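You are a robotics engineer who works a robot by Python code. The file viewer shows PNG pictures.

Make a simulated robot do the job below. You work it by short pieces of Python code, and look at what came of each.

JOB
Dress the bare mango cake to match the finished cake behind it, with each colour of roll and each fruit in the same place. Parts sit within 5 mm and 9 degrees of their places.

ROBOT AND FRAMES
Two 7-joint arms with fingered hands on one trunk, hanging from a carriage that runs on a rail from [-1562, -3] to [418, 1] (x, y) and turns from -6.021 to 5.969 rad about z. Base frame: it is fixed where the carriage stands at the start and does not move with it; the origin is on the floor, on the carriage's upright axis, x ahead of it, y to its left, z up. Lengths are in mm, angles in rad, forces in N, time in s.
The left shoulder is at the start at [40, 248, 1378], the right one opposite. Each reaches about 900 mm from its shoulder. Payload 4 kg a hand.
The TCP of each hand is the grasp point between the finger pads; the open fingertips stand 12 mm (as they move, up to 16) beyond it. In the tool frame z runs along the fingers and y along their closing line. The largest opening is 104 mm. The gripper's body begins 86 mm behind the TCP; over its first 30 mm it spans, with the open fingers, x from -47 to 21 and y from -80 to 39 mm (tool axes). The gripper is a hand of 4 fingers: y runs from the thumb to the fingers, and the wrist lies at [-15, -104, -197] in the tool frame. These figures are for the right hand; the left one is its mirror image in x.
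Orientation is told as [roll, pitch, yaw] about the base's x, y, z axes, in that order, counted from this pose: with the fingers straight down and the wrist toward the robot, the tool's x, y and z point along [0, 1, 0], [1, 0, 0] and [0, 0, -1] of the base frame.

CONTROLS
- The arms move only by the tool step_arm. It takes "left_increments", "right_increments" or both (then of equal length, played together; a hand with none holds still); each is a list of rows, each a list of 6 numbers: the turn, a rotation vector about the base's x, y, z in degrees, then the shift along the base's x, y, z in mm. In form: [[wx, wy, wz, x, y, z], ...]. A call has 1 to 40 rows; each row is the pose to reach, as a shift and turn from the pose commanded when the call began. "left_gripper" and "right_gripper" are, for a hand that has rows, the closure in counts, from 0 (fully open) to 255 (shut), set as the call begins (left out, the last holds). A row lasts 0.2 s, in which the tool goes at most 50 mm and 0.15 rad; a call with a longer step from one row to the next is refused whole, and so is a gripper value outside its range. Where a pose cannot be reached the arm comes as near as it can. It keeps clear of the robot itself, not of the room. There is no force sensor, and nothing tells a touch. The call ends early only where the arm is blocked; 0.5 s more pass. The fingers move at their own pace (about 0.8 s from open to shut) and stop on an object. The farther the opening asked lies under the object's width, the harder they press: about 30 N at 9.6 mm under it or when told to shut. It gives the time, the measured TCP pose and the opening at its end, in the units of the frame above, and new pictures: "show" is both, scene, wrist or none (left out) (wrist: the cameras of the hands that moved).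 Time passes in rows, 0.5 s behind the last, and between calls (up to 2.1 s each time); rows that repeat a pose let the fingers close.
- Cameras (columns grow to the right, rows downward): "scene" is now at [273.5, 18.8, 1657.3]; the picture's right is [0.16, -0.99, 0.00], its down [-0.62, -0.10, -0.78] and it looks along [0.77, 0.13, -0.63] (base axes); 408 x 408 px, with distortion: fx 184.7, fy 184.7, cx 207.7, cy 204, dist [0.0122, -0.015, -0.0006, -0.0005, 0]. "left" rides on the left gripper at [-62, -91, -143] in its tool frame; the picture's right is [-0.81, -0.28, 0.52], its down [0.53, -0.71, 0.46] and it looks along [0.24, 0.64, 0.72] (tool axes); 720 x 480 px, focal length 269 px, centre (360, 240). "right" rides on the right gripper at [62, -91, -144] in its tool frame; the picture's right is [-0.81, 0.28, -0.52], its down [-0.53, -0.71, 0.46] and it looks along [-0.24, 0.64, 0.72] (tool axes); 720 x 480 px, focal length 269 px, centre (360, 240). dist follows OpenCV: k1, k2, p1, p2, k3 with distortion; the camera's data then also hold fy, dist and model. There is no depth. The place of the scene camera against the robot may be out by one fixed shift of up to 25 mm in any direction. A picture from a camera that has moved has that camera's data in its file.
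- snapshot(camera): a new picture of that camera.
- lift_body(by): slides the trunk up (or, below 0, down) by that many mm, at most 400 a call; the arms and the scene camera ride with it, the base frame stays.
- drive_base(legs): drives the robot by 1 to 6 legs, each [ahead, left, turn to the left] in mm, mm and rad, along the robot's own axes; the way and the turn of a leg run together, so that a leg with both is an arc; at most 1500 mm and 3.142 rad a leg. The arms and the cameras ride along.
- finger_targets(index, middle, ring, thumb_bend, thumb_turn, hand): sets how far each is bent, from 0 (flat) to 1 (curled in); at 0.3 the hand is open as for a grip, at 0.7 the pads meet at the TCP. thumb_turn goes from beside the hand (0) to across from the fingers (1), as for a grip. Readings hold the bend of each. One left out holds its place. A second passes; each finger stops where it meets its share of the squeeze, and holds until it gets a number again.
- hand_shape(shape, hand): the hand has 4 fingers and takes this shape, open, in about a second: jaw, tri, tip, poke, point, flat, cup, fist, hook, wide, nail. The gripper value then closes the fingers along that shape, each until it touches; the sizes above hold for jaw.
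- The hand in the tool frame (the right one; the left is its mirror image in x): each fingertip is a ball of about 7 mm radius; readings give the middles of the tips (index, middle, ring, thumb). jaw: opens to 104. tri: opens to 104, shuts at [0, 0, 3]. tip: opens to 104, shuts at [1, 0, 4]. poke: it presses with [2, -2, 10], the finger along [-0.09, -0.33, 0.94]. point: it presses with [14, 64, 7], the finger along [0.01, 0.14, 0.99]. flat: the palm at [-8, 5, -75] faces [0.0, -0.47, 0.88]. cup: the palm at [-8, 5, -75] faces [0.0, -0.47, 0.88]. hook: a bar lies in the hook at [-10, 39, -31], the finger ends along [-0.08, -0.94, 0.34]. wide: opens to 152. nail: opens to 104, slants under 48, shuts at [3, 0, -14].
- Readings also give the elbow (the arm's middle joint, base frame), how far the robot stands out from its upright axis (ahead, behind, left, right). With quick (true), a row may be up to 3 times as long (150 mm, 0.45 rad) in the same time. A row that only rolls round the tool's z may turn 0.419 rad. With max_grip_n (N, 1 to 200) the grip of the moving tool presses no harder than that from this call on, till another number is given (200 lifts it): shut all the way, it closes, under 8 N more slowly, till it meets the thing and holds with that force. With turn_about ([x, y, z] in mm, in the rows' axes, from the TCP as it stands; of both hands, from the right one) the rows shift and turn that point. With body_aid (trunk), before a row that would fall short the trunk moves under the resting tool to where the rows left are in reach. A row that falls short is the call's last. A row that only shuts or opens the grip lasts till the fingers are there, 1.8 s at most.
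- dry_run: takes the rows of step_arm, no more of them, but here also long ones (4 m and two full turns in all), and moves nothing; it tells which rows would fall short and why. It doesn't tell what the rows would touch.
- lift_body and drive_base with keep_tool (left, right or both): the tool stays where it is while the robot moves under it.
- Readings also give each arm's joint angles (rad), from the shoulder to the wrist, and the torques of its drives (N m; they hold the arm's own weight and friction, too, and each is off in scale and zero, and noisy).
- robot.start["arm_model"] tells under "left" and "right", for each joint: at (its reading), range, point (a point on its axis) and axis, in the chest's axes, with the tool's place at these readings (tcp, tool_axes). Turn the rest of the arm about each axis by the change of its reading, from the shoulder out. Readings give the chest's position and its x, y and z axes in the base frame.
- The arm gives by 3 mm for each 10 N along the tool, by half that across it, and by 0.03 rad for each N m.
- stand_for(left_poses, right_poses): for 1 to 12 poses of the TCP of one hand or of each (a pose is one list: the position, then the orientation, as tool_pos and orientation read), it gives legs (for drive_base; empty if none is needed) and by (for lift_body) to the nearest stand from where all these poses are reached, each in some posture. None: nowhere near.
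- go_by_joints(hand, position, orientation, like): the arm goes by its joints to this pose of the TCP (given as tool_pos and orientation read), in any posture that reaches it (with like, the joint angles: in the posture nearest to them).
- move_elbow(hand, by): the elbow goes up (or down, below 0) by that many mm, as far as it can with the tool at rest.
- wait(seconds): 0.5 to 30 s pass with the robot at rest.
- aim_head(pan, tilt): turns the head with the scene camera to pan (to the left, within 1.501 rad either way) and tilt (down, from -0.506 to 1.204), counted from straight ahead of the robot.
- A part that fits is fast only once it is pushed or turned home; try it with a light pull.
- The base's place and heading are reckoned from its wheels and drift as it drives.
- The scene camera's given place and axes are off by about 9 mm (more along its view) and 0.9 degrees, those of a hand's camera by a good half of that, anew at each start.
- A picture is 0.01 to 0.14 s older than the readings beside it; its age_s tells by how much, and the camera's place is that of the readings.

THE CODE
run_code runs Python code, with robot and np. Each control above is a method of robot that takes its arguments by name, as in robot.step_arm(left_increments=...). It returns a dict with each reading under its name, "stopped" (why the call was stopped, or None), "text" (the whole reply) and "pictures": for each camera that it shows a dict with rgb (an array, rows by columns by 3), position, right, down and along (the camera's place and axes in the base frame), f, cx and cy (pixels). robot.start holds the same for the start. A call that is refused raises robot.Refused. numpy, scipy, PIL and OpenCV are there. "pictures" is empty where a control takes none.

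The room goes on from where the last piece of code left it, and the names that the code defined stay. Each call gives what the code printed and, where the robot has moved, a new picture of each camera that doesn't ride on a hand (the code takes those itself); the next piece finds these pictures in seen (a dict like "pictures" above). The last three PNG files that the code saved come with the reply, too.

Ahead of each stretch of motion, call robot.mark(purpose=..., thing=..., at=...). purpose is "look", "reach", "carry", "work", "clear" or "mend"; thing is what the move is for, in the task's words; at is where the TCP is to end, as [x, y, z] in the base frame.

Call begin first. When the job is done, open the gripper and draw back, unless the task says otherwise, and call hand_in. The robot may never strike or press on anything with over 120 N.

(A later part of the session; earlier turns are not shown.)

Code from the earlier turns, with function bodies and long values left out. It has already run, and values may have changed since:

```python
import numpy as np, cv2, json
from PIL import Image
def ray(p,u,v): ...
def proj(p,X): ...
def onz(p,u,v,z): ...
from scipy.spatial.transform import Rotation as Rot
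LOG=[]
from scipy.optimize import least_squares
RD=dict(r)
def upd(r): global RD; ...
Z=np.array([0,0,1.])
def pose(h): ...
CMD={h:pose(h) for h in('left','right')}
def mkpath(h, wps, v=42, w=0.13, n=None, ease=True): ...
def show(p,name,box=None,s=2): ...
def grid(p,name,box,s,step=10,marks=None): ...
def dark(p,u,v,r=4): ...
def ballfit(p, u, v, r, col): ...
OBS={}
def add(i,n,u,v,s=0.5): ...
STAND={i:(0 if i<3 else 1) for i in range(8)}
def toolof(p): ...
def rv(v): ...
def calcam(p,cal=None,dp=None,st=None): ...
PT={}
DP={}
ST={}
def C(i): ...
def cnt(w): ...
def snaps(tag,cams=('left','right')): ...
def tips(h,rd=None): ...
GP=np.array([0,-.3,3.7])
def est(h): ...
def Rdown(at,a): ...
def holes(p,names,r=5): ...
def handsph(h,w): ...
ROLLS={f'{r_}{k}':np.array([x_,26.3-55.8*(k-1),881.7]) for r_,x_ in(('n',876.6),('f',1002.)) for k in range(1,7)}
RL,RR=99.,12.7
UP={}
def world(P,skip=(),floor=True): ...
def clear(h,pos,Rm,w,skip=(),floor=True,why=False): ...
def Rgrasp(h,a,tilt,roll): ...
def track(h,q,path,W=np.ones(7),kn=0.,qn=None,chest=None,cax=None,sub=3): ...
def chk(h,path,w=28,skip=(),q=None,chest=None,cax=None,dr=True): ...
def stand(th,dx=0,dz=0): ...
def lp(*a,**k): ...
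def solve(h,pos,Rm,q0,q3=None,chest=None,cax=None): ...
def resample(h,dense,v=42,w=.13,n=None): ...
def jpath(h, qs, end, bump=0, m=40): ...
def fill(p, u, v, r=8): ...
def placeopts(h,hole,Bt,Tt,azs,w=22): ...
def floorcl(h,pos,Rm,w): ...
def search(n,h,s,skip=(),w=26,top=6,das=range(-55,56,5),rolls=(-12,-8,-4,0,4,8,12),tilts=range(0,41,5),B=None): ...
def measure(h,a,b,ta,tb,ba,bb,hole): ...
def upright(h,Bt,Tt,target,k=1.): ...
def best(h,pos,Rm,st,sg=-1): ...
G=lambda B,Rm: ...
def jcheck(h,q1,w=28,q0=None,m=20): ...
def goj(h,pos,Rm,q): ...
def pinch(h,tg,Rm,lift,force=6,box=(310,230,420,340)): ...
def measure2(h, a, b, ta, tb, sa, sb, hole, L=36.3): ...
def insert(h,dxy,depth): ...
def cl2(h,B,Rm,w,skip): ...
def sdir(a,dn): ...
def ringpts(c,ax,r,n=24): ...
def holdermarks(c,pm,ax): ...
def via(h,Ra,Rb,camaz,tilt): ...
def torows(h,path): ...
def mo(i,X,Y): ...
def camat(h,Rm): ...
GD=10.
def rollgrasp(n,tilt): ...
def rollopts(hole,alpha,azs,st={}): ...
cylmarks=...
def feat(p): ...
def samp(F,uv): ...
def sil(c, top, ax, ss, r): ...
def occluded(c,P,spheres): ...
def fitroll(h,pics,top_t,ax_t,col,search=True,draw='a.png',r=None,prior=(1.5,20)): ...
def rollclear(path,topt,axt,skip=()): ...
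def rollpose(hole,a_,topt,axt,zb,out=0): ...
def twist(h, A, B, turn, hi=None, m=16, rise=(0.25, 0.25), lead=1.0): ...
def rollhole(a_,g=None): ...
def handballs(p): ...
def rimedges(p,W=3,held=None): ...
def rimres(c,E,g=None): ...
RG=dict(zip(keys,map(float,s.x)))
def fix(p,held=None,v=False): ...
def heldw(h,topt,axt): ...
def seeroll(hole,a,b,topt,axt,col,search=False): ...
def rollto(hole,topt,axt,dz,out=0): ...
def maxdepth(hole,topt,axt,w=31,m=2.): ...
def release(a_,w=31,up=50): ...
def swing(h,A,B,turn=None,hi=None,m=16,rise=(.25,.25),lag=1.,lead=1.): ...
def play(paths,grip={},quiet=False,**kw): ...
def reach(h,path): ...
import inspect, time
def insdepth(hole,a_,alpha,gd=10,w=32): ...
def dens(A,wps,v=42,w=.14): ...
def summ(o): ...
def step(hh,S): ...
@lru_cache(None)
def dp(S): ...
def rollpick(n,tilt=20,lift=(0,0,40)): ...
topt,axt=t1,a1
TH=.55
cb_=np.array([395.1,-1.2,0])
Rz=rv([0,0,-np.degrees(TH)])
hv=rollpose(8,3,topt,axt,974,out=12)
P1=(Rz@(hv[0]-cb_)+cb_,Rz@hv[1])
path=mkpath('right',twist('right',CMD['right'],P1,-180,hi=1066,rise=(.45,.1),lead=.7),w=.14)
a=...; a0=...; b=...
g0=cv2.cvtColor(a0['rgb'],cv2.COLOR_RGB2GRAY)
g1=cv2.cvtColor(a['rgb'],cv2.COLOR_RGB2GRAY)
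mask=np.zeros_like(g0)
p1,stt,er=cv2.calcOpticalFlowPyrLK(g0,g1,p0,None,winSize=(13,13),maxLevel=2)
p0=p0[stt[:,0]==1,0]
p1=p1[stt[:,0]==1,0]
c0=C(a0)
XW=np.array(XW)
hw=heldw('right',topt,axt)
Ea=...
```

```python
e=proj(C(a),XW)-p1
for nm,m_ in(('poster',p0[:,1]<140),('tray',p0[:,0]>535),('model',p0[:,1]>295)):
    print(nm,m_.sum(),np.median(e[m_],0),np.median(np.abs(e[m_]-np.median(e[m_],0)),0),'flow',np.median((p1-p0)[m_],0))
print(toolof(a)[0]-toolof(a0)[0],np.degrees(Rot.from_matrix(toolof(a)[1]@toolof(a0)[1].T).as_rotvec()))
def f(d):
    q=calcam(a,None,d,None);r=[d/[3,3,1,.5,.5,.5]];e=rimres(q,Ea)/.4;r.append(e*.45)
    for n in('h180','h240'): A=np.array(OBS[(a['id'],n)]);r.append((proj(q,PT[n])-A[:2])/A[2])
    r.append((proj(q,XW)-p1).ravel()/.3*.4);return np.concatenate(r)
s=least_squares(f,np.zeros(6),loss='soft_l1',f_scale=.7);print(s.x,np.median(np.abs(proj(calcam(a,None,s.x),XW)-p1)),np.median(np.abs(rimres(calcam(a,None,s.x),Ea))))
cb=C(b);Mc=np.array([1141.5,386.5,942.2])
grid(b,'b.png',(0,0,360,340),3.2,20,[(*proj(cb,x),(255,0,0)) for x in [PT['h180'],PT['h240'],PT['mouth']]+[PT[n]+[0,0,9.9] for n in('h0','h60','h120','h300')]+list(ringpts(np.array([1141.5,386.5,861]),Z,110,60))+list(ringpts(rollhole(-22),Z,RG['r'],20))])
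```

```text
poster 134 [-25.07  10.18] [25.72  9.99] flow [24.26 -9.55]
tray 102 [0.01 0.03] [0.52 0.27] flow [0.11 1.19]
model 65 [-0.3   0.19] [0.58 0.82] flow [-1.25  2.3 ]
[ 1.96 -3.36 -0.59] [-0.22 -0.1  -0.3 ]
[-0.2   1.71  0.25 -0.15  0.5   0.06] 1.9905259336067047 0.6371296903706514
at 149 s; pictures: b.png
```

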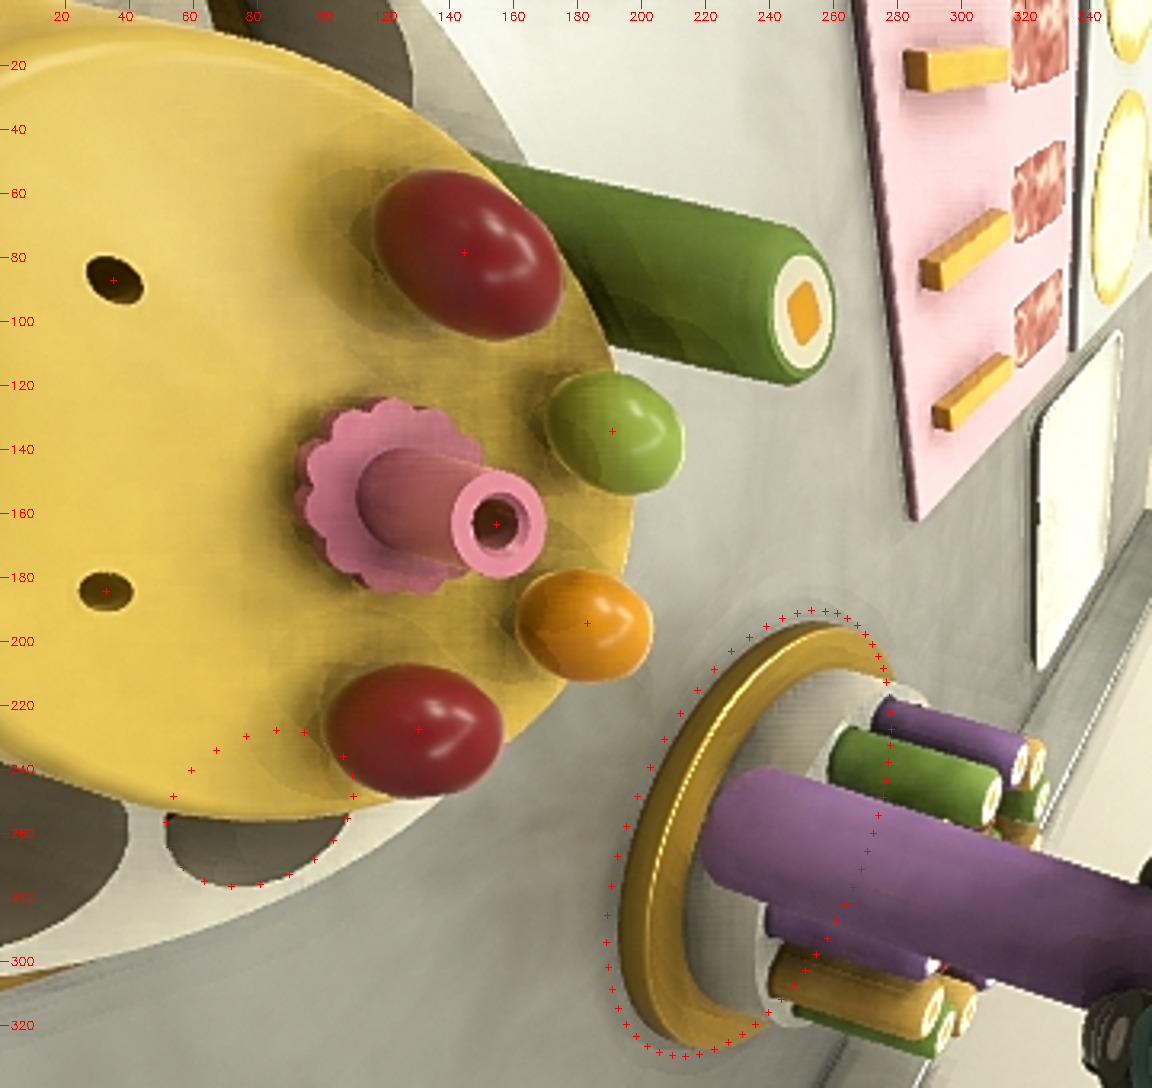

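```python
ST[2]=np.zeros(4)
for p in(a,b):
    DP[p['id']]=np.zeros(6)
topt,axt=seeroll(8,a,b,topt,axt,'P',search=True);print(topt,axt)
```

```text
fix left 149 edges 2 pts [-0.35 -0.55 -0.11  0.04  0.01 -0.02] med 0.21
fix right 33 edges 2 pts [-0.13  0.53 -0.36  0.03 -0.    0.03] med 0.25
fit [ 0.71 -0.68  3.95  0.2   0.04] sd [0.11 0.14 0.2  0.17] inliers 115 of [68, 51] lean 4.0
bottom-hole [ 8.55  0.1  68.78] axis [-0.07 -0.01 -1.  ]
[-8.59  0.47  3.02] [ 0.92 -0.01  0.38]
at 149 s; pictures: a.png
```

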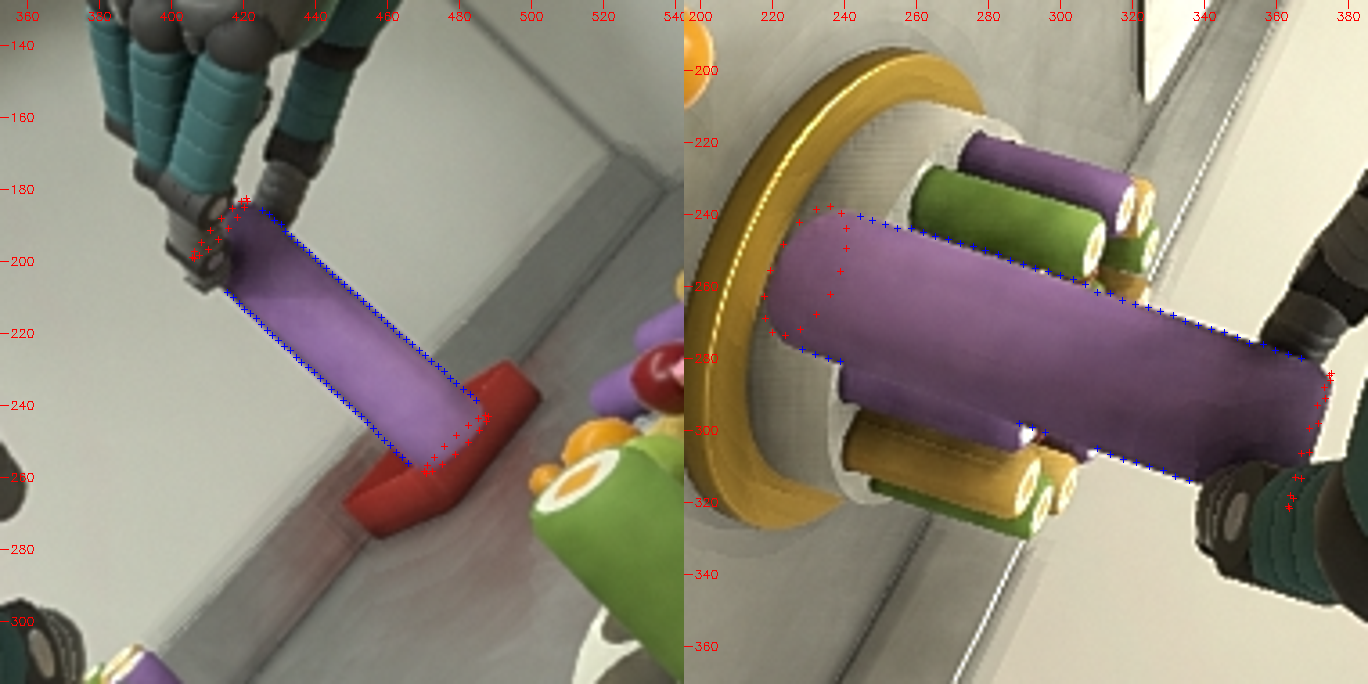

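```python
def rolldown(hole,topt,axt,col,dz=5,out=1.):
    path=mkpath('right',[rollto(hole,topt,axt,42,3),rollto(hole,topt,axt,dz,out)],v=22)
    print('hand clear',min(clear('right',p,Rm,22) for p,Rm in path))
    play({'right':path})
    a,b=snaps('hover',);return (*seeroll(hole,a,b,topt,axt,col),a,b)
topt,axt,a,b=rolldown(8,topt,axt,'P');print(topt,axt,maxdepth(8,topt,axt))
```

```text
hand clear 38.056715818381235
right pos [ 928.9  259.3 1001.7] err [ 0.78 -0.74 -0.62] angerr [-0.04 -0.01 -0.15] w 20.1 q [0.78, 0.51, -1.449, 1.714, -0.466, -1.014, 0.265] elb [802.2, -196.3, 1170.9]
ids [108, 109]
fix left 143 edges 0 pts [-0.32 -0.59 -0.09  0.04  0.02 -0.02] med 0.22
fix right 110 edges 0 pts [-0.42  0.45 -0.22  0.02 -0.04  0.08] med 0.16
fit [ 0.24 -0.65  1.58  0.37  0.39] sd [0.2  0.22 1.46 1.22] inliers 37 of [32, 6] lean 1.6
bottom-hole [-0.33 -0.89  5.17] axis [-0.03 -0.01 -1.  ]
[-8.94  0.78  3.88] [ 0.93 -0.02  0.36] (array([0.33, 0.89]), np.float64(5.166234415598979), np.float64(29.0), (6.3, 'ph300', [0.0, -36.0, -26.0, 12.0]))
at 150 s; pictures: scene, a.png
```

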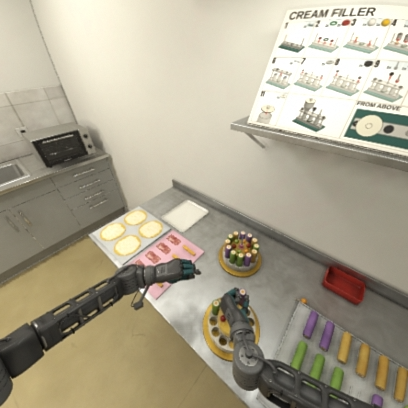

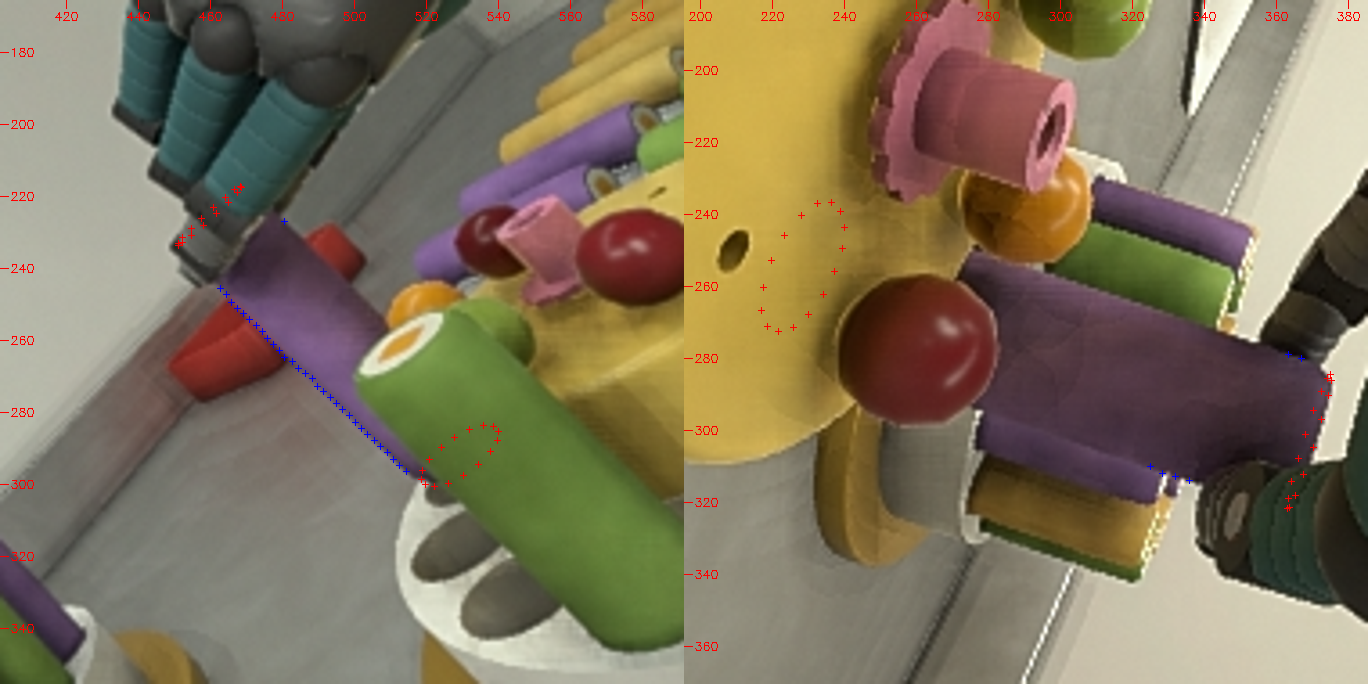

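```python
def fitroll2(h,pics,top_t,ax_t,sd=(1.,1.5,4.,1.5),Ws=(4,2.5,2),draw='a.png',r=13.3,hole=None):
    t,Rm=est(h);cams=[C(p) for p in pics];S=handsph(h,21);SP=np.c_[t+S[:,:3]@Rm.T,S[:,3]];SP=SP[S[:,2]>-120]
    ax0=Rm@ax_t;g0=t+Rm@top_t+GD*ax0;e1=Rm[:,1]-(Rm[:,1]@ax0)*ax0;e1/=np.linalg.norm(e1);e2=np.cross(e1,ax0)
    def geo(x):
        ax=rv(e1*x[2]+e2*x[3])@ax0;return g0+e1*x[0]+e2*x[1]-GD*ax,ax
    ss=np.arange(5,RL-3,2.);x=np.zeros(5)
    for W in Ws:
        top,ax=geo(x);E=[]
        for p,c in zip(pics,cams):
            F=feat(p);uv,nn,P=sil(c,top,ax,ss,r);ok=~occluded(c,P,SP)&(uv[:,0]>8)&(uv[:,0]<711)&(uv[:,1]>8)&(uv[:,1]<471);tt=np.arange(-W-1,W+1.01,.25)
            n=len(ss);mid=(uv[:n]+uv[n:])/2;Fm=samp(F,mid[:,None])[:,0];both=ok[:n]|ok[n:]
            if both.sum()<3: E.append((c,np.zeros((0,3)),np.zeros((0,2))));continue
            hue=np.median(Fm[both,:2],0);hue/=np.linalg.norm(hue)
            pr_=samp(F,uv[:,None]+tt[None,:,None]*nn[:,None]);Fi=samp(F,uv[:,None]+(tt[4:-4]-2)[None,:,None]*nn[:,None]);m_=np.linalg.norm(Fi[...,:2],axis=-1)
            g_=np.linalg.norm(pr_[:,8:]-pr_[:,:-8],axis=-1)*(((Fi[...,:2]@hue)/(m_+1e-6)>.88)&(m_>6))
            k=g_.argmax(1);ok&=(g_.max(1)>6)&(k>0)&(k<g_.shape[1]-1);pts=uv+tt[4:-4][k][:,None]*nn
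            E.append((c,np.array([ray(c,*q)[1] for q in pts[ok]]).reshape(-1,3),pts[ok]))
        def f(x):
            top,ax=geo(x);res=[]
            for c,D,_ in E:
                n=np.cross(D,ax);n/=np.linalg.norm(n,axis=1,keepdims=True);e=(np.abs(n@(top-c['position']))-r-x[4])/.35;res.append(np.sign(e)*1.5*np.sqrt(np.log1p(e*e/2.25))*.6)
            return np.r_[np.concatenate(res),x[:4]/sd,x[4]/.15]
        s=least_squares(f,x);x=s.x
    top,ax=geo(x);cov=np.linalg.inv(s.jac.T@s.jac);Jb=np.array([((lambda T,A:T+RL*A)(*geo(x+np.eye(5)[i]*.01))-top-RL*ax)/.01 for i in range(5)]).T
    print('fit',x,'bottom sd',np.sqrt(np.diag(Jb@cov@Jb.T))[:2],'inl',int((np.abs(s.fun[:-5])<1).sum()),[len(e[1]) for e in E],'lean %.1f'%np.degrees(np.arccos(-ax[2])),'' if hole is None else ('bottom-hole',top+RL*ax-rollhole(hole)))
    if draw:
        ims=[]
        for p,c,e in zip(pics,cams,E):
            u,v=proj(c,top+ax*RL*.58).astype(int);mk_=[(*q,(0,0,255)) for q in e[2]]+cylmarks(c,top,ax,RL,r)
            if hole is not None: mk_+=[(*q,(0,200,255)) for q in proj(c,ringpts(rollhole(hole),Z,RG['r'],16))]
            ims.append(grid(p,None,(u-100,v-90,u+100,v+90),3.6,20,mk_))
        Image.fromarray(np.hstack(ims)).save(draw)
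    return Rm.T@(top-t),Rm.T@ax
T0,A0=np.array([-8.59,.47,3.02]),np.array([.925,-.01,.38]);A0/=np.linalg.norm(A0)
T0,A0=fitroll2('right',[LOG[106],LOG[107]],T0,A0,draw=None) if False else (T0,A0)
topt,axt=fitroll2('right',[a,b],T0,A0,sd=(.4,.5,.7,.3),hole=8);print(topt,axt,maxdepth(8,topt,axt))
```

```text
fit [ 0.1  -0.37  1.03  0.1   0.22] bottom sd [0.37 0.28] inl 90 [60, 32] lean 1.2 ('bottom-hole', array([-0.15, -0.39,  5.15]))
[-8.8   0.59  3.53] [ 0.93 -0.01  0.36] (array([0.15, 0.39]), np.float64(5.146808266428252), np.float64(29.0), (6.4, 'ph300', [0.0, -36.0, -26.0, 12.0]))
at 150 s; pictures: a.png
```

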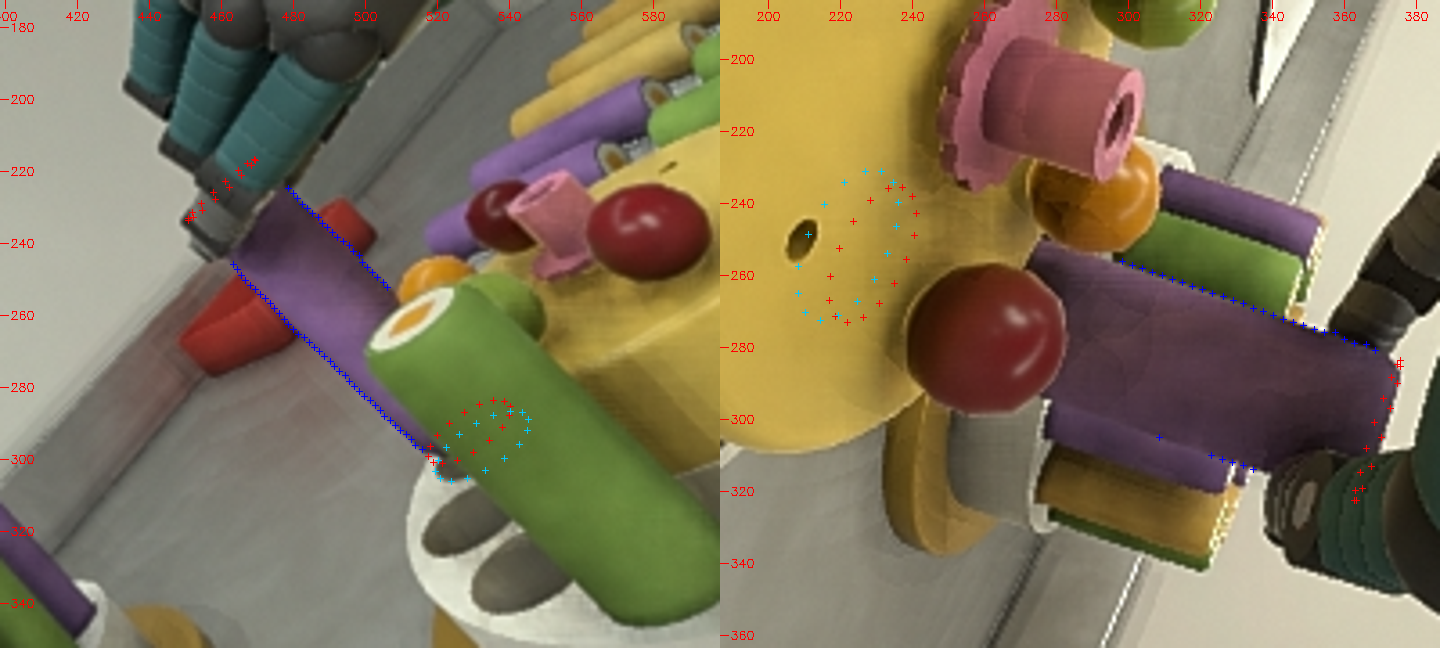

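```python
def topedge(p,topt,axt):
    c=C(p);t,Rm=c['tool'];top=t+Rm@topt;ax=Rm@axt;v=c['position']-top;v-=(v@ax)*ax;v/=np.linalg.norm(v);w=np.cross(ax,v);out=[]
    if w@Rm[:,1]<0: w=-w
    for an in(.15,.4,.65):
        ss=np.arange(8,-9,-.2);P=top+ss[:,None]*ax+13.3*(np.cos(an)*v+np.sin(an)*w);F=samp(feat(p),proj(c,P)[None])[0]
        g_=np.linalg.norm(F[8:]-F[:-8],axis=1);k=np.nonzero(g_>.6*g_.max())[0][0];k=k+g_[k:k+8].argmax();out.append(-ss[4:-4][k])
    return float(np.median(out))
def rollin(hole,topt,axt,col,b,n,a_):
    d0,zb,dep,c_=maxdepth(hole,topt,axt);dep=min(dep,28);e0=topedge(b,topt,axt);p0,Rc=CMD['right'];d=np.r_[d0,0];print('depth',dep,c_)
    s1=zb+7;play({'right':[(p0+d-Z*z,Rc) for z in(s1*.2,s1*.55,s1)]},quiet=True)
    a2,b2=snaps('in');e1=topedge(b2,topt,axt);print('top edge',e0,e1,'w',RD['right_width'])
    t2,a2_=fitroll2('right',[a2,b2],topt,axt,sd=(.6,.8,2,1),hole=hole)
    if abs(e1-e0)>1.6 or np.degrees(np.arccos(min(a2_@axt,1)))>3: print('NOT IN?');return False
    r_=dep-7;play({'right':[(p0+d-Z*(s1+r_*u),Rc) for u in((.3,.7,1) if r_>12 else(.5,1))]},quiet=True)
    robot.mark(purpose='clear',thing=NAME[col]+' roll',at=(CMD['right'][0]+[0,0,50]).round(1).tolist())
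    release(a_);UP[hole]=col;ROLLS.pop(n);return True
NAME={'P':'purple','Y':'yellow','G':'green'}
def seated(hole,a,b,name='b.png'):
    ims=[]
    for p in(a,b):
        c=C(p);top=np.r_[rollhole(hole)[:2],972.4];u,v=proj(c,top-[0,0,25]).astype(int);u=int(np.clip(u,100,620));v=int(np.clip(v,90,390))
        ims.append(grid(p,None,(u-100,v-90,u+100,v+90),3.6,20,[(*q,(255,0,0)) for q in proj(c,ringpts(top,Z,13,16))]))
    Image.fromarray(np.hstack(ims)).save(name)
print(topedge(LOG[107],topt,axt),topedge(b,topt,axt),topedge(LOG[103],topt,axt))
if rollin(8,topt,axt,'P',b,'n6',3):
    a,b=snaps('done 8');seated(8,a,b)
```

```text
7.105427357601002e-15 0.2000000000000064 0.2000000000000064
depth 28 (6.4, 'ph300', [0.0, -36.0, -26.0, 12.0])
ids [110, 111]
top edge 0.2000000000000064 7.105427357601002e-15 w 20.1
fit [-0.7   1.02  2.98  1.49  0.08] bottom sd [0.91 0.69] inl 29 [12, 22] lean 4.5 ('bottom-hole', array([-7.41, -2.26, -7.04]))
NOT IN?
at 152 s; pictures: scene, a.png
```

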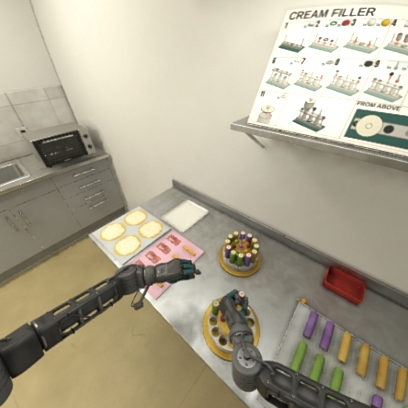

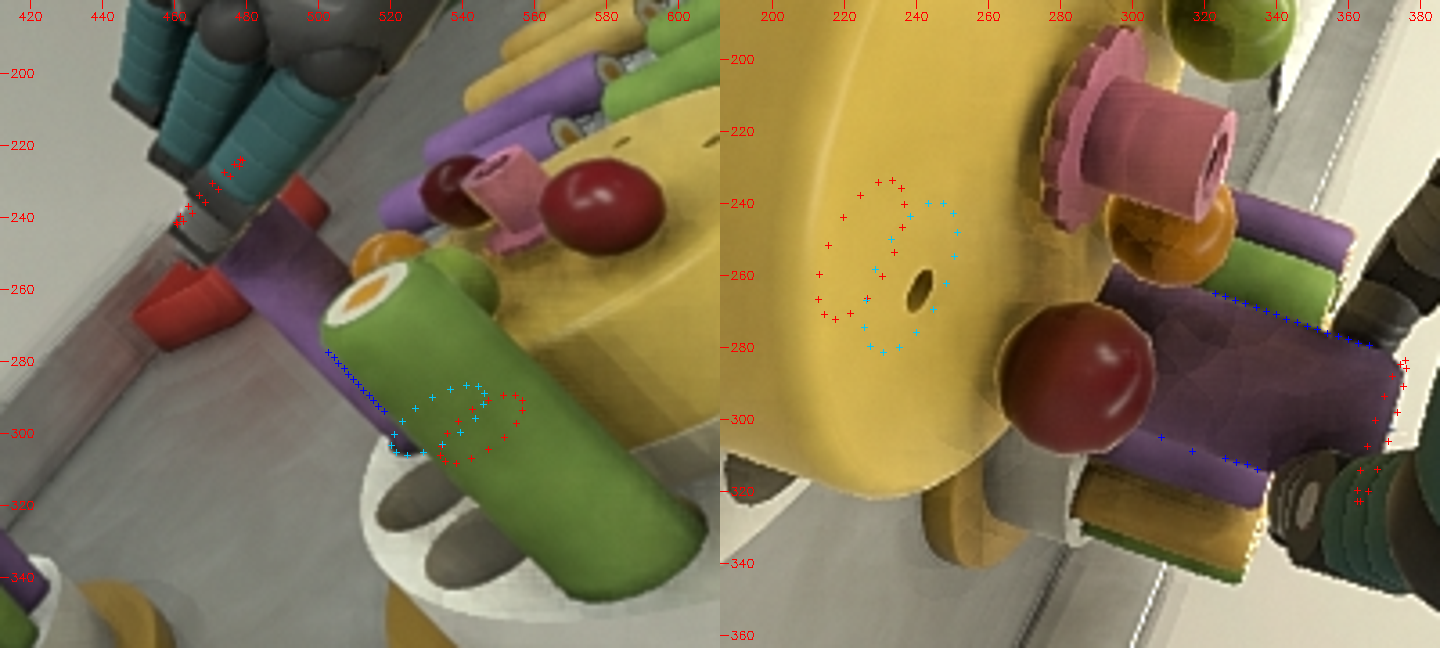

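```python
src=inspect.getsource(fitroll2)
src=src.replace("def fitroll2(h,pics,top_t,ax_t,","def fitroll2(h,pics,top_t,ax_t,col,").replace("both=ok[:n]|ok[n:]","H0=np.array(HUE[col],float);H0/=np.linalg.norm(H0);mm=np.linalg.norm(Fm[:,:2],axis=1);both=(ok[:n]|ok[n:])&(Fm[:,:2]@H0/(mm+1e-6)>.72)&(mm>6)&~occluded(c,top+ss[:,None]*ax,SP)")
SRC={'fitroll2':src};exec(src)
DPL=DP[108].copy()
def snap2(tag):
    a,b=snaps(tag);DP[a['id']]=DPL.copy();return a,b
a2,b2=LOG[110],LOG[111];DP[110]=DPL.copy();DP[111]=DP[109].copy()
t2,a2_=fitroll2('right',[a2,b2],topt,axt,'P',sd=(.6,.8,2,1),hole=8)
p0,Rc=CMD['right']
if np.degrees(np.arccos(min(a2_@axt,1)))<2:
    play({'right':[(p0-Z*21*u,Rc) for u in(.3,.7,1)]},quiet=True)
    robot.mark(purpose='clear',thing='purple roll',at=(CMD['right'][0]+[0,0,50]).round(1).tolist())
    release(3);UP[8]='P';ROLLS.pop('n6')
    a,b=snap2('done 8');seated(8,a,b)
```

```text
fit [-0.29  0.4  -0.11  0.03  0.19] bottom sd [0.8  0.64] inl 64 [46, 22] lean 1.1 ('bottom-hole', array([-2.48,  1.14, -7.53]))
right pos [ 917.8  260.7 1018.7] err [ 1.52  0.9  -0.47] angerr [-0.15  0.1  -0.09] w 31.2 q [0.799, 0.517, -1.457, 1.778, -0.433, -1.066, 0.237] elb [804.3, -195.6, 1174.2]
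ids [112, 113]
at 155 s; pictures: scene, a.png, b.png
```

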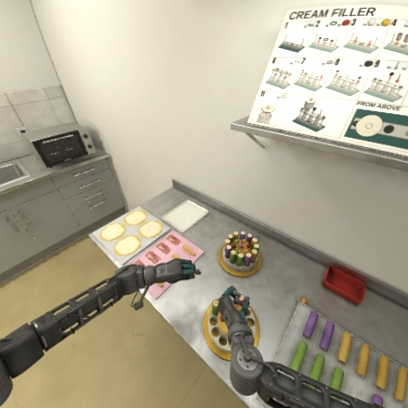

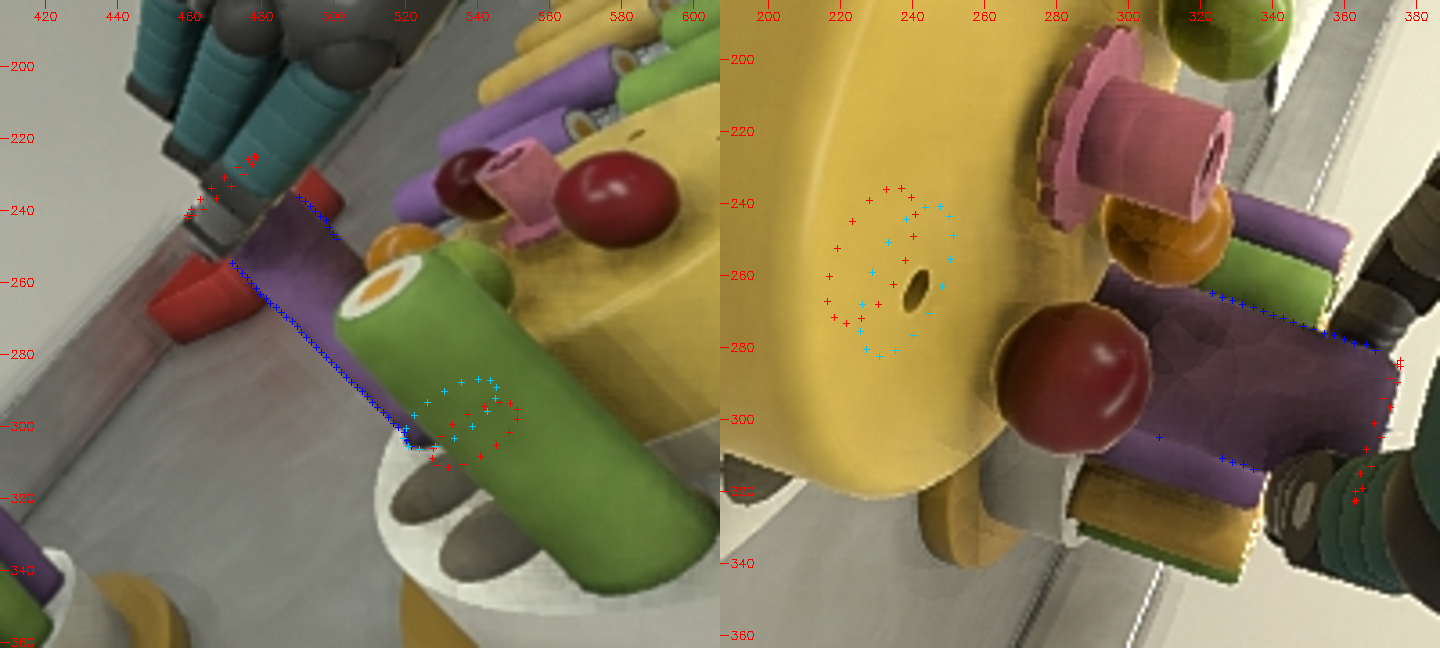

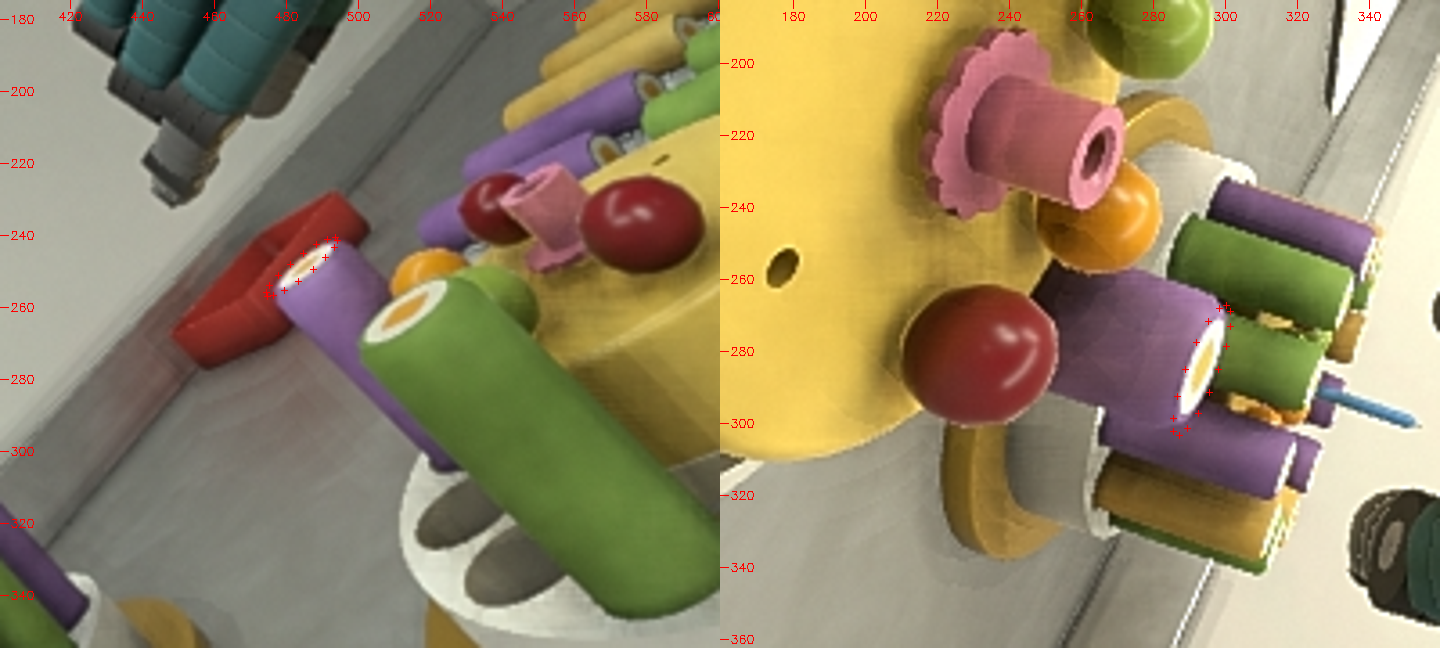

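```python
o2=np.array([1127.8,71.7,870.5]);so2=np.array([1111.1,103.4,870.4])-o2;so2/=np.linalg.norm(so2)
def placedepth(hole,at,a_,w=20):
    Rp=Rdown(at,a_);S=handsph('right',w);Tt=GP+36.3*at;dd=np.arange(0,26.)
    P=(PT[hole]-Rp@Tt+S[:,:3]@Rp.T)[None]-dd[:,None,None]*Z
    mm=np.minimum.reduce([(v-S[:,3]).min(1) for v in world(P).values()]);bad=np.nonzero(mm<1)[0]
    return int(bad.min()-1) if len(bad) else 25
def gapstick(p,Rm,w,B,s):
    S=handsph('right',w);P=p+S[:,:3]@Rm.T;Q=B+np.linspace(10,36,14)[:,None]*s
    return (np.linalg.norm(Q[:,None]-P[None],axis=-1)-S[:,3]).min()-1.6
res=[]
for a_ in(160,165,170,175):
  for tilt in(-15,0,10,20):
    for roll in(0,6,12):
        Rm=Rgrasp('right',a_,tilt,roll);bst=None
        for dx in(0,.7,1.4):
            for dz in(0,.7,1.4):
                if np.hypot(dx,dz)>1.7: continue
                p=o2+[dx,0,dz]-Rm@GP;v=(min(floorcl('right',p,Rm,23),floorcl('right',p,Rm,18)),gapstick(p,Rm,18,o2,so2),dx,dz)
                if bst is None or min(v[0],v[1]+.7)>min(bst[0],bst[1]+.7): bst=v
        if bst[0]>-.9:
            at=Rm.T@so2;pd=[placedepth('h240',at,x) for x in(0,30,60,90,120)]
            print(a_,tilt,roll,np.round(bst,1),'at',at.round(2),pd,clear('right',o2-Rm@GP,Rm,23,('o2',),False,True)[:2])
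```

```text
160 -15 12 [-0.8  4.4  1.4  0.7] at [ 0.68  0.66 -0.32] [-1, -1, -1, -1, 1] (-2.3, 'rim')
160 0 12 [-0.6  4.4  1.4  0.7] at [ 0.74  0.66 -0.14] [-1, -1, 1, 5, 7] (-2.2, 'rim')
160 10 12 [-0.5  4.4  1.4  0.7] at [ 0.75  0.66 -0.01] [-1, 2, 6, 8, 10] (-2.1, 'rim')
160 20 12 [-0.4  4.4  1.4  0.7] at [0.74 0.66 0.12] [4, 7, 9, 10, 12] (-2.0, 'rim')
165 -15 6 [-0.3  3.4  1.4  0.7] at [ 0.64  0.73 -0.25] [-1, -1, -1, -1, 0] (-1.8, 'rim')
165 -15 12 [0.3 2.7 0.7 1.4] at [ 0.62  0.72 -0.32] [-1, -1, -1, -1, -1] (-1.0, 'rim')
165 0 0 [-0.4  3.5  1.4  0.7] at [0.68 0.73 0.  ] [-1, 0, 4, 6, 7] (-1.9, 'rim')
165 0 6 [-0.1  3.4  1.4  0.7] at [ 0.68  0.73 -0.07] [-1, -1, 1, 4, 6] (-1.6, 'rim')
165 0 12 [0.3 2.7 0.7 1.4] at [ 0.68  0.72 -0.15] [-1, -1, -1, 2, 5] (-0.9, 'rim')
165 10 0 [-0.3  3.5  1.4  0.7] at [0.67 0.73 0.12] [2, 4, 7, 8, 10] (-1.7, 'rim')
165 10 6 [-0.   3.4  1.4  0.7] at [0.68 0.73 0.05] [-1, 1, 5, 7, 8] (-1.5, 'rim')
165 10 12 [0.3 2.7 0.7 1.4] at [ 0.69  0.72 -0.03] [-1, -1, 3, 6, 7] (-0.8, 'rim')
165 20 0 [-0.2  3.5  1.4  0.7] at [0.64 0.73 0.23] [6, 8, 9, 10, 12] (-1.6, 'rim')
165 20 6 [0.1 3.4 1.4 0.7] at [0.66 0.73 0.16] [4, 6, 8, 9, 11] (-1.4, 'rim')
165 20 12 [0.3 2.7 0.7 1.4] at [0.69 0.72 0.09] [1, 4, 6, 8, 10] (-0.7, 'rim')
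170 -15 0 [-0.2  2.4  1.4  0.7] at [ 0.59  0.79 -0.16] [-1, -1, -1, 0, 1] (-1.7, 'rim')
170 -15 6 [1.2 2.3 1.4 0.7] at [ 0.57  0.79 -0.24] [-1, -1, -1, -1, -1] (-0.3, 'rim')
170 -15 12 [0.3 1.1 0.  1.4] at [ 0.55  0.77 -0.31] [-1, -1, -1, -1, -1] (0.3, 'rim')
170 0 0 [1.2 2.4 1.4 0.7] at [0.61 0.79 0.  ] [-1, -1, 2, 5, 5] (-0.4, 'rim')
170 0 6 [1.4 2.3 1.4 0.7] at [ 0.61  0.79 -0.08] [-1, -1, -1, 2, 4] (-0.1, 'rim')
170 0 12 [0.3 1.1 0.  1.4] at [ 0.61  0.77 -0.16] [-1, -1, -1, 0, 1] (0.5, 'rim')
170 10 0 [1.3 2.4 1.4 0.7] at [0.6  0.79 0.11] [0, 2, 5, 6, 7] (-0.1, 'rim')
170 10 6 [1.5 2.3 1.4 0.7] at [0.62 0.79 0.03] [-1, -1, 3, 5, 6] (0.0, 'rim')
170 10 12 [0.3 1.1 0.  1.4] at [ 0.63  0.77 -0.05] [-1, -1, 0, 3, 5] (0.6, 'rim')
170 20 0 [1.4 2.4 1.4 0.7] at [0.57 0.79 0.21] [4, 6, 8, 8, 10] (-0.0, 'rim')
170 20 6 [1.5 2.3 1.4 0.7] at [0.6  0.79 0.13] [1, 4, 6, 7, 8] (0.1, 'rim')
170 20 12 [0.3 1.1 0.  1.4] at [0.63 0.77 0.06] [-1, 1, 4, 6, 7] (0.7, 'rim')
175 -15 0 [1.4 1.3 1.4 0.7] at [ 0.52  0.84 -0.14] [-1, -1, -1, -1, -1] (-0.2, 'rim')
175 -15 6 [1.5 1.2 1.4 0.7] at [ 0.5   0.84 -0.22] [-1, -1, -1, -1, -1] (1.2, 'rim')
175 -15 12 [0.3 0.  0.  1.4] at [ 0.48  0.82 -0.31] [-1, -1, -1, -1, -1] (1.8, 'rim')
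175 0 0 [2.6 1.3 1.4 0.7] at [0.54 0.84 0.  ] [-1, -1, 1, 3, 4] (1.3, 'rim')
175 0 6 [1.5 1.2 1.4 0.7] at [ 0.54  0.84 -0.09] [-1, -1, -1, 0, 1] (1.5, 'rim')
175 0 12 [0.3 0.  0.  1.4] at [ 0.54  0.82 -0.17] [-1, -1, -1, -1, -1] (2.0, 'rim')
175 10 0 [2.7 1.3 1.4 0.7] at [0.53 0.84 0.1 ] [-1, 1, 3, 5, 5] (1.5, 'rim')
175 10 6 [1.5 1.2 1.4 0.7] at [0.55 0.84 0.01] [-1, -1, 1, 3, 4] (1.6, 'rim')
175 10 12 [0.3 0.  0.  1.4] at [ 0.56  0.82 -0.08] [-1, -1, -1, 1, 2] (2.1, 'rim')
175 20 0 [2.9 1.3 1.4 0.7] at [0.51 0.84 0.19] [1, 4, 6, 7, 7] (1.6, 'rim')
175 20 6 [1.5 1.2 1.4 0.7] at [0.54 0.84 0.11] [-1, 1, 4, 5, 6] (1.7, 'rim')
175 20 12 [0.3 0.  0.  1.4] at [0.57 0.82 0.02] [-1, -1, 2, 4, 5] (2.2, 'rim')
at 155 s; pictures: none, as the robot has not moved
```

```python
R1=Rgrasp('right',174,-15,5);g1=G(o2+[.7,0,.5],R1)
pre1=(g1[0]+[-2,0,40],R1)
p1=mkpath('right',swing('right',CMD['right'],pre1,hi=1025,rise=(.1,.6))+[g1],w=.13)
o=chk('right',p1,23,('o2',));print(summ(o));q1=o[-1][0]
for B2,psi in(((1060,135),0),((1050,140),-20),((1040,140),-35)):
  for da,tilt in((15,28),(0,28)):
    B2_=np.r_[B2,870.5];Rs=rv([0,0,psi])@R1;s2=rv([0,0,psi])@so2;R2=Rgrasp('right',118+psi+da,tilt,0);at=R2.T@s2
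    pth=dens(g1,[(g1[0]+[3,0,18],R1),G(B2_+[0,0,18],Rs),G(B2_,Rs),G(B2_,R2),G(B2_+[0,0,40],R2)])
    oa=track('right',q1,pth)
    Rp=Rdown(at,55);hv=(PT['h240']+[0,0,8]-Rp@(GP+36.3*at),Rp)
    ob=track('right',oa[-1][0],dens(pth[-1],swing('right',pth[-1],hv,hi=1010,rise=(.4,.2))))
    print(B2,psi,da,summ(oa),'\n      ',summ(ob),[placedepth('h240',at,x) for x in(0,20,40,60,80)],clear('right',*G(B2_,R2),26,('o2',),True,True)[:2])
```

```text
right rows 11 min clear (1.5, 'rim', [0.0, -22.0, -2.0, 9.0]) at 10 forearm 129 ikerr 0.0 end q [ 0.98  0.65 -1.38  0.9   1.61 -0.58 -0.97] elb [ 840. -218. 1229.] min elb y -282.0
    every row is in reach
('err 0.0 marg 0.68(j4) min|q6| 0.58 elby -282..-200 step 0.30', [1.0, 0.6, -1.4, 0.9, 1.6, -0.6, -1.0])
(1060, 135) 0 15 ('err 0.0 marg 0.89(j4) min|q6| 0.52 elby -247..-214 step 0.20', [0.9, 0.7, -1.3, 1.1, 1.8, -0.5, -0.1]) 
       ('err 0.0 marg 0.54(j3) min|q6| 0.01 elby -274..-226 step 0.16', [1.3, 0.8, -2.0, 1.9, 0.8, -0.0, -1.1]) [21, 23, 23, 23, 23] (2.4, 'table')
(1060, 135) 0 0 ('err 0.0 marg 0.91(j4) min|q6| 0.34 elby -269..-213 step 0.21', [0.9, 0.8, -1.3, 1.3, 1.2, -0.4, 0.7]) 
       ('err 0.0 marg 0.56(j4) min|q6| 0.00 elby -294..-265 step 0.14', [1.0, 0.9, -1.7, 1.8, 0.3, 0.1, -0.5]) [15, 25, 25, 25, 25] (2.4, 'table')
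(1050, 140) -20 15 ('err 0.0 marg 0.91(j4) min|q6| 0.40 elby -275..-213 step 0.49', [0.8, 0.8, -1.2, 1.3, 0.9, -0.5, 1.0]) 
       ('err 0.0 marg 0.54(j3) min|q6| 0.01 elby -275..-225 step 0.15', [1.3, 0.8, -2.0, 1.9, 0.8, -0.0, -1.1]) [21, 23, 23, 23, 23] (2.4, 'table')
(1050, 140) -20 0 ('err 0.0 marg 0.91(j4) min|q6| 0.54 elby -276..-212 step 0.50', [0.6, 0.7, -1.0, 1.4, 0.4, -0.7, 1.5]) 
       ('err 0.0 marg 0.55(j4) min|q6| 0.00 elby -295..-260 step 0.15', [1.0, 0.9, -1.7, 1.8, 0.2, 0.1, -0.4]) [15, 25, 25, 25, 25] (2.4, 'table')
(1040, 140) -35 15 ('err 0.0 marg 0.91(j4) min|q6| 0.55 elby -281..-205 step 0.44', [0.7, 0.8, -1.1, 1.5, 0.4, -0.7, 1.5]) 
       ('err 0.0 marg 0.54(j3) min|q6| 0.01 elby -281..-222 step 0.19', [1.3, 0.8, -2.0, 1.9, 0.7, -0.0, -1.0]) [21, 23, 23, 23, 23] (2.4, 'table')
(1040, 140) -35 0 ('err 0.0 marg 0.91(j4) min|q6| 0.55 elby -268..-203 step 0.45', [0.6, 0.7, -1.0, 1.5, 0.2, -0.9, 1.8]) 
       ('err 0.0 marg 0.53(j4) min|q6| 0.00 elby -295..-253 step 0.16', [1.0, 0.9, -1.7, 1.8, 0.1, 0.1, -0.3]) [15, 25, 25, 25, 25] (2.4, 'table')
at 155 s; pictures: scene
```

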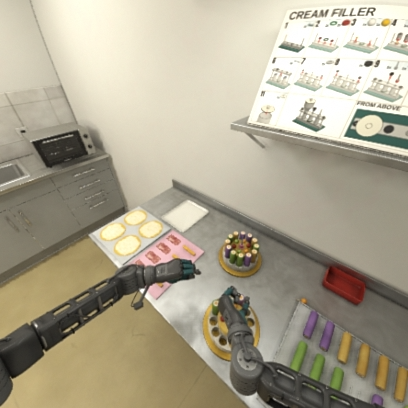

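```python
pre1=(g1[0]+[0,0,30],R1)
path=mkpath('right',swing('right',CMD['right'],(g1[0]+[-2,0,55],R1),hi=1025,rise=(.1,.6))+[pre1],w=.12)
o=chk('right',path,26,('o2',),dr=False)
if reach('right',path):
    robot.mark(purpose='reach',thing='orange fruit',at=g1[0].round(1).tolist())
    play({'right':path},grip={'right':cnt(26)},max_grip_n=6)
    a,b=snap2('pre o2');c_=C(b);u,v=proj(c_,o2).astype(int)
    rimm=[np.array([x,y,871.8]) for x in(1113.3,1117.3) for y in range(30,87,7)]
    grid(b,'a.png',(u-70,v-60,u+70,v+60),8,10,[(*proj(c_,x),(255,0,0)) for x in [o2,o2+36*so2]+rimm]+[(*x,(0,0,255)) for x in proj(c_,tips('right'))]);show(b,'b.png',None,1.5)
    uu,vv,ar=ballfit(c_,*proj(c_,o2),13,'o');print(onz(c_,uu,vv,870.5),9.7/np.sin(ar),np.linalg.norm(o2-c_['position']))
```

```text
right rows 11 min clear (23.2, 'f1', [0.0, -24.0, -2.0, 9.0]) at 10 forearm 153 ikerr 0.0 end q [ 1.02  0.71 -1.39  1.    1.55 -0.62 -0.87] elb [ 845. -234. 1243.] min elb y -284.0
right pos [1127.7   73.4  903.3] err [ 0.09  0.99 -1.23] angerr [ 0.12 -0.14 -0.11] w 23.1 q [0.998, 0.7, -1.347, 0.993, 1.534, -0.627, -0.883] elb [844.2, -233.2, 1241.1]
ids [114, 115]
[1127.01   71.5   870.5 ] 202.84442351339013 199.56553141276174
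at 158 s; pictures: scene, a.png, b.png
```

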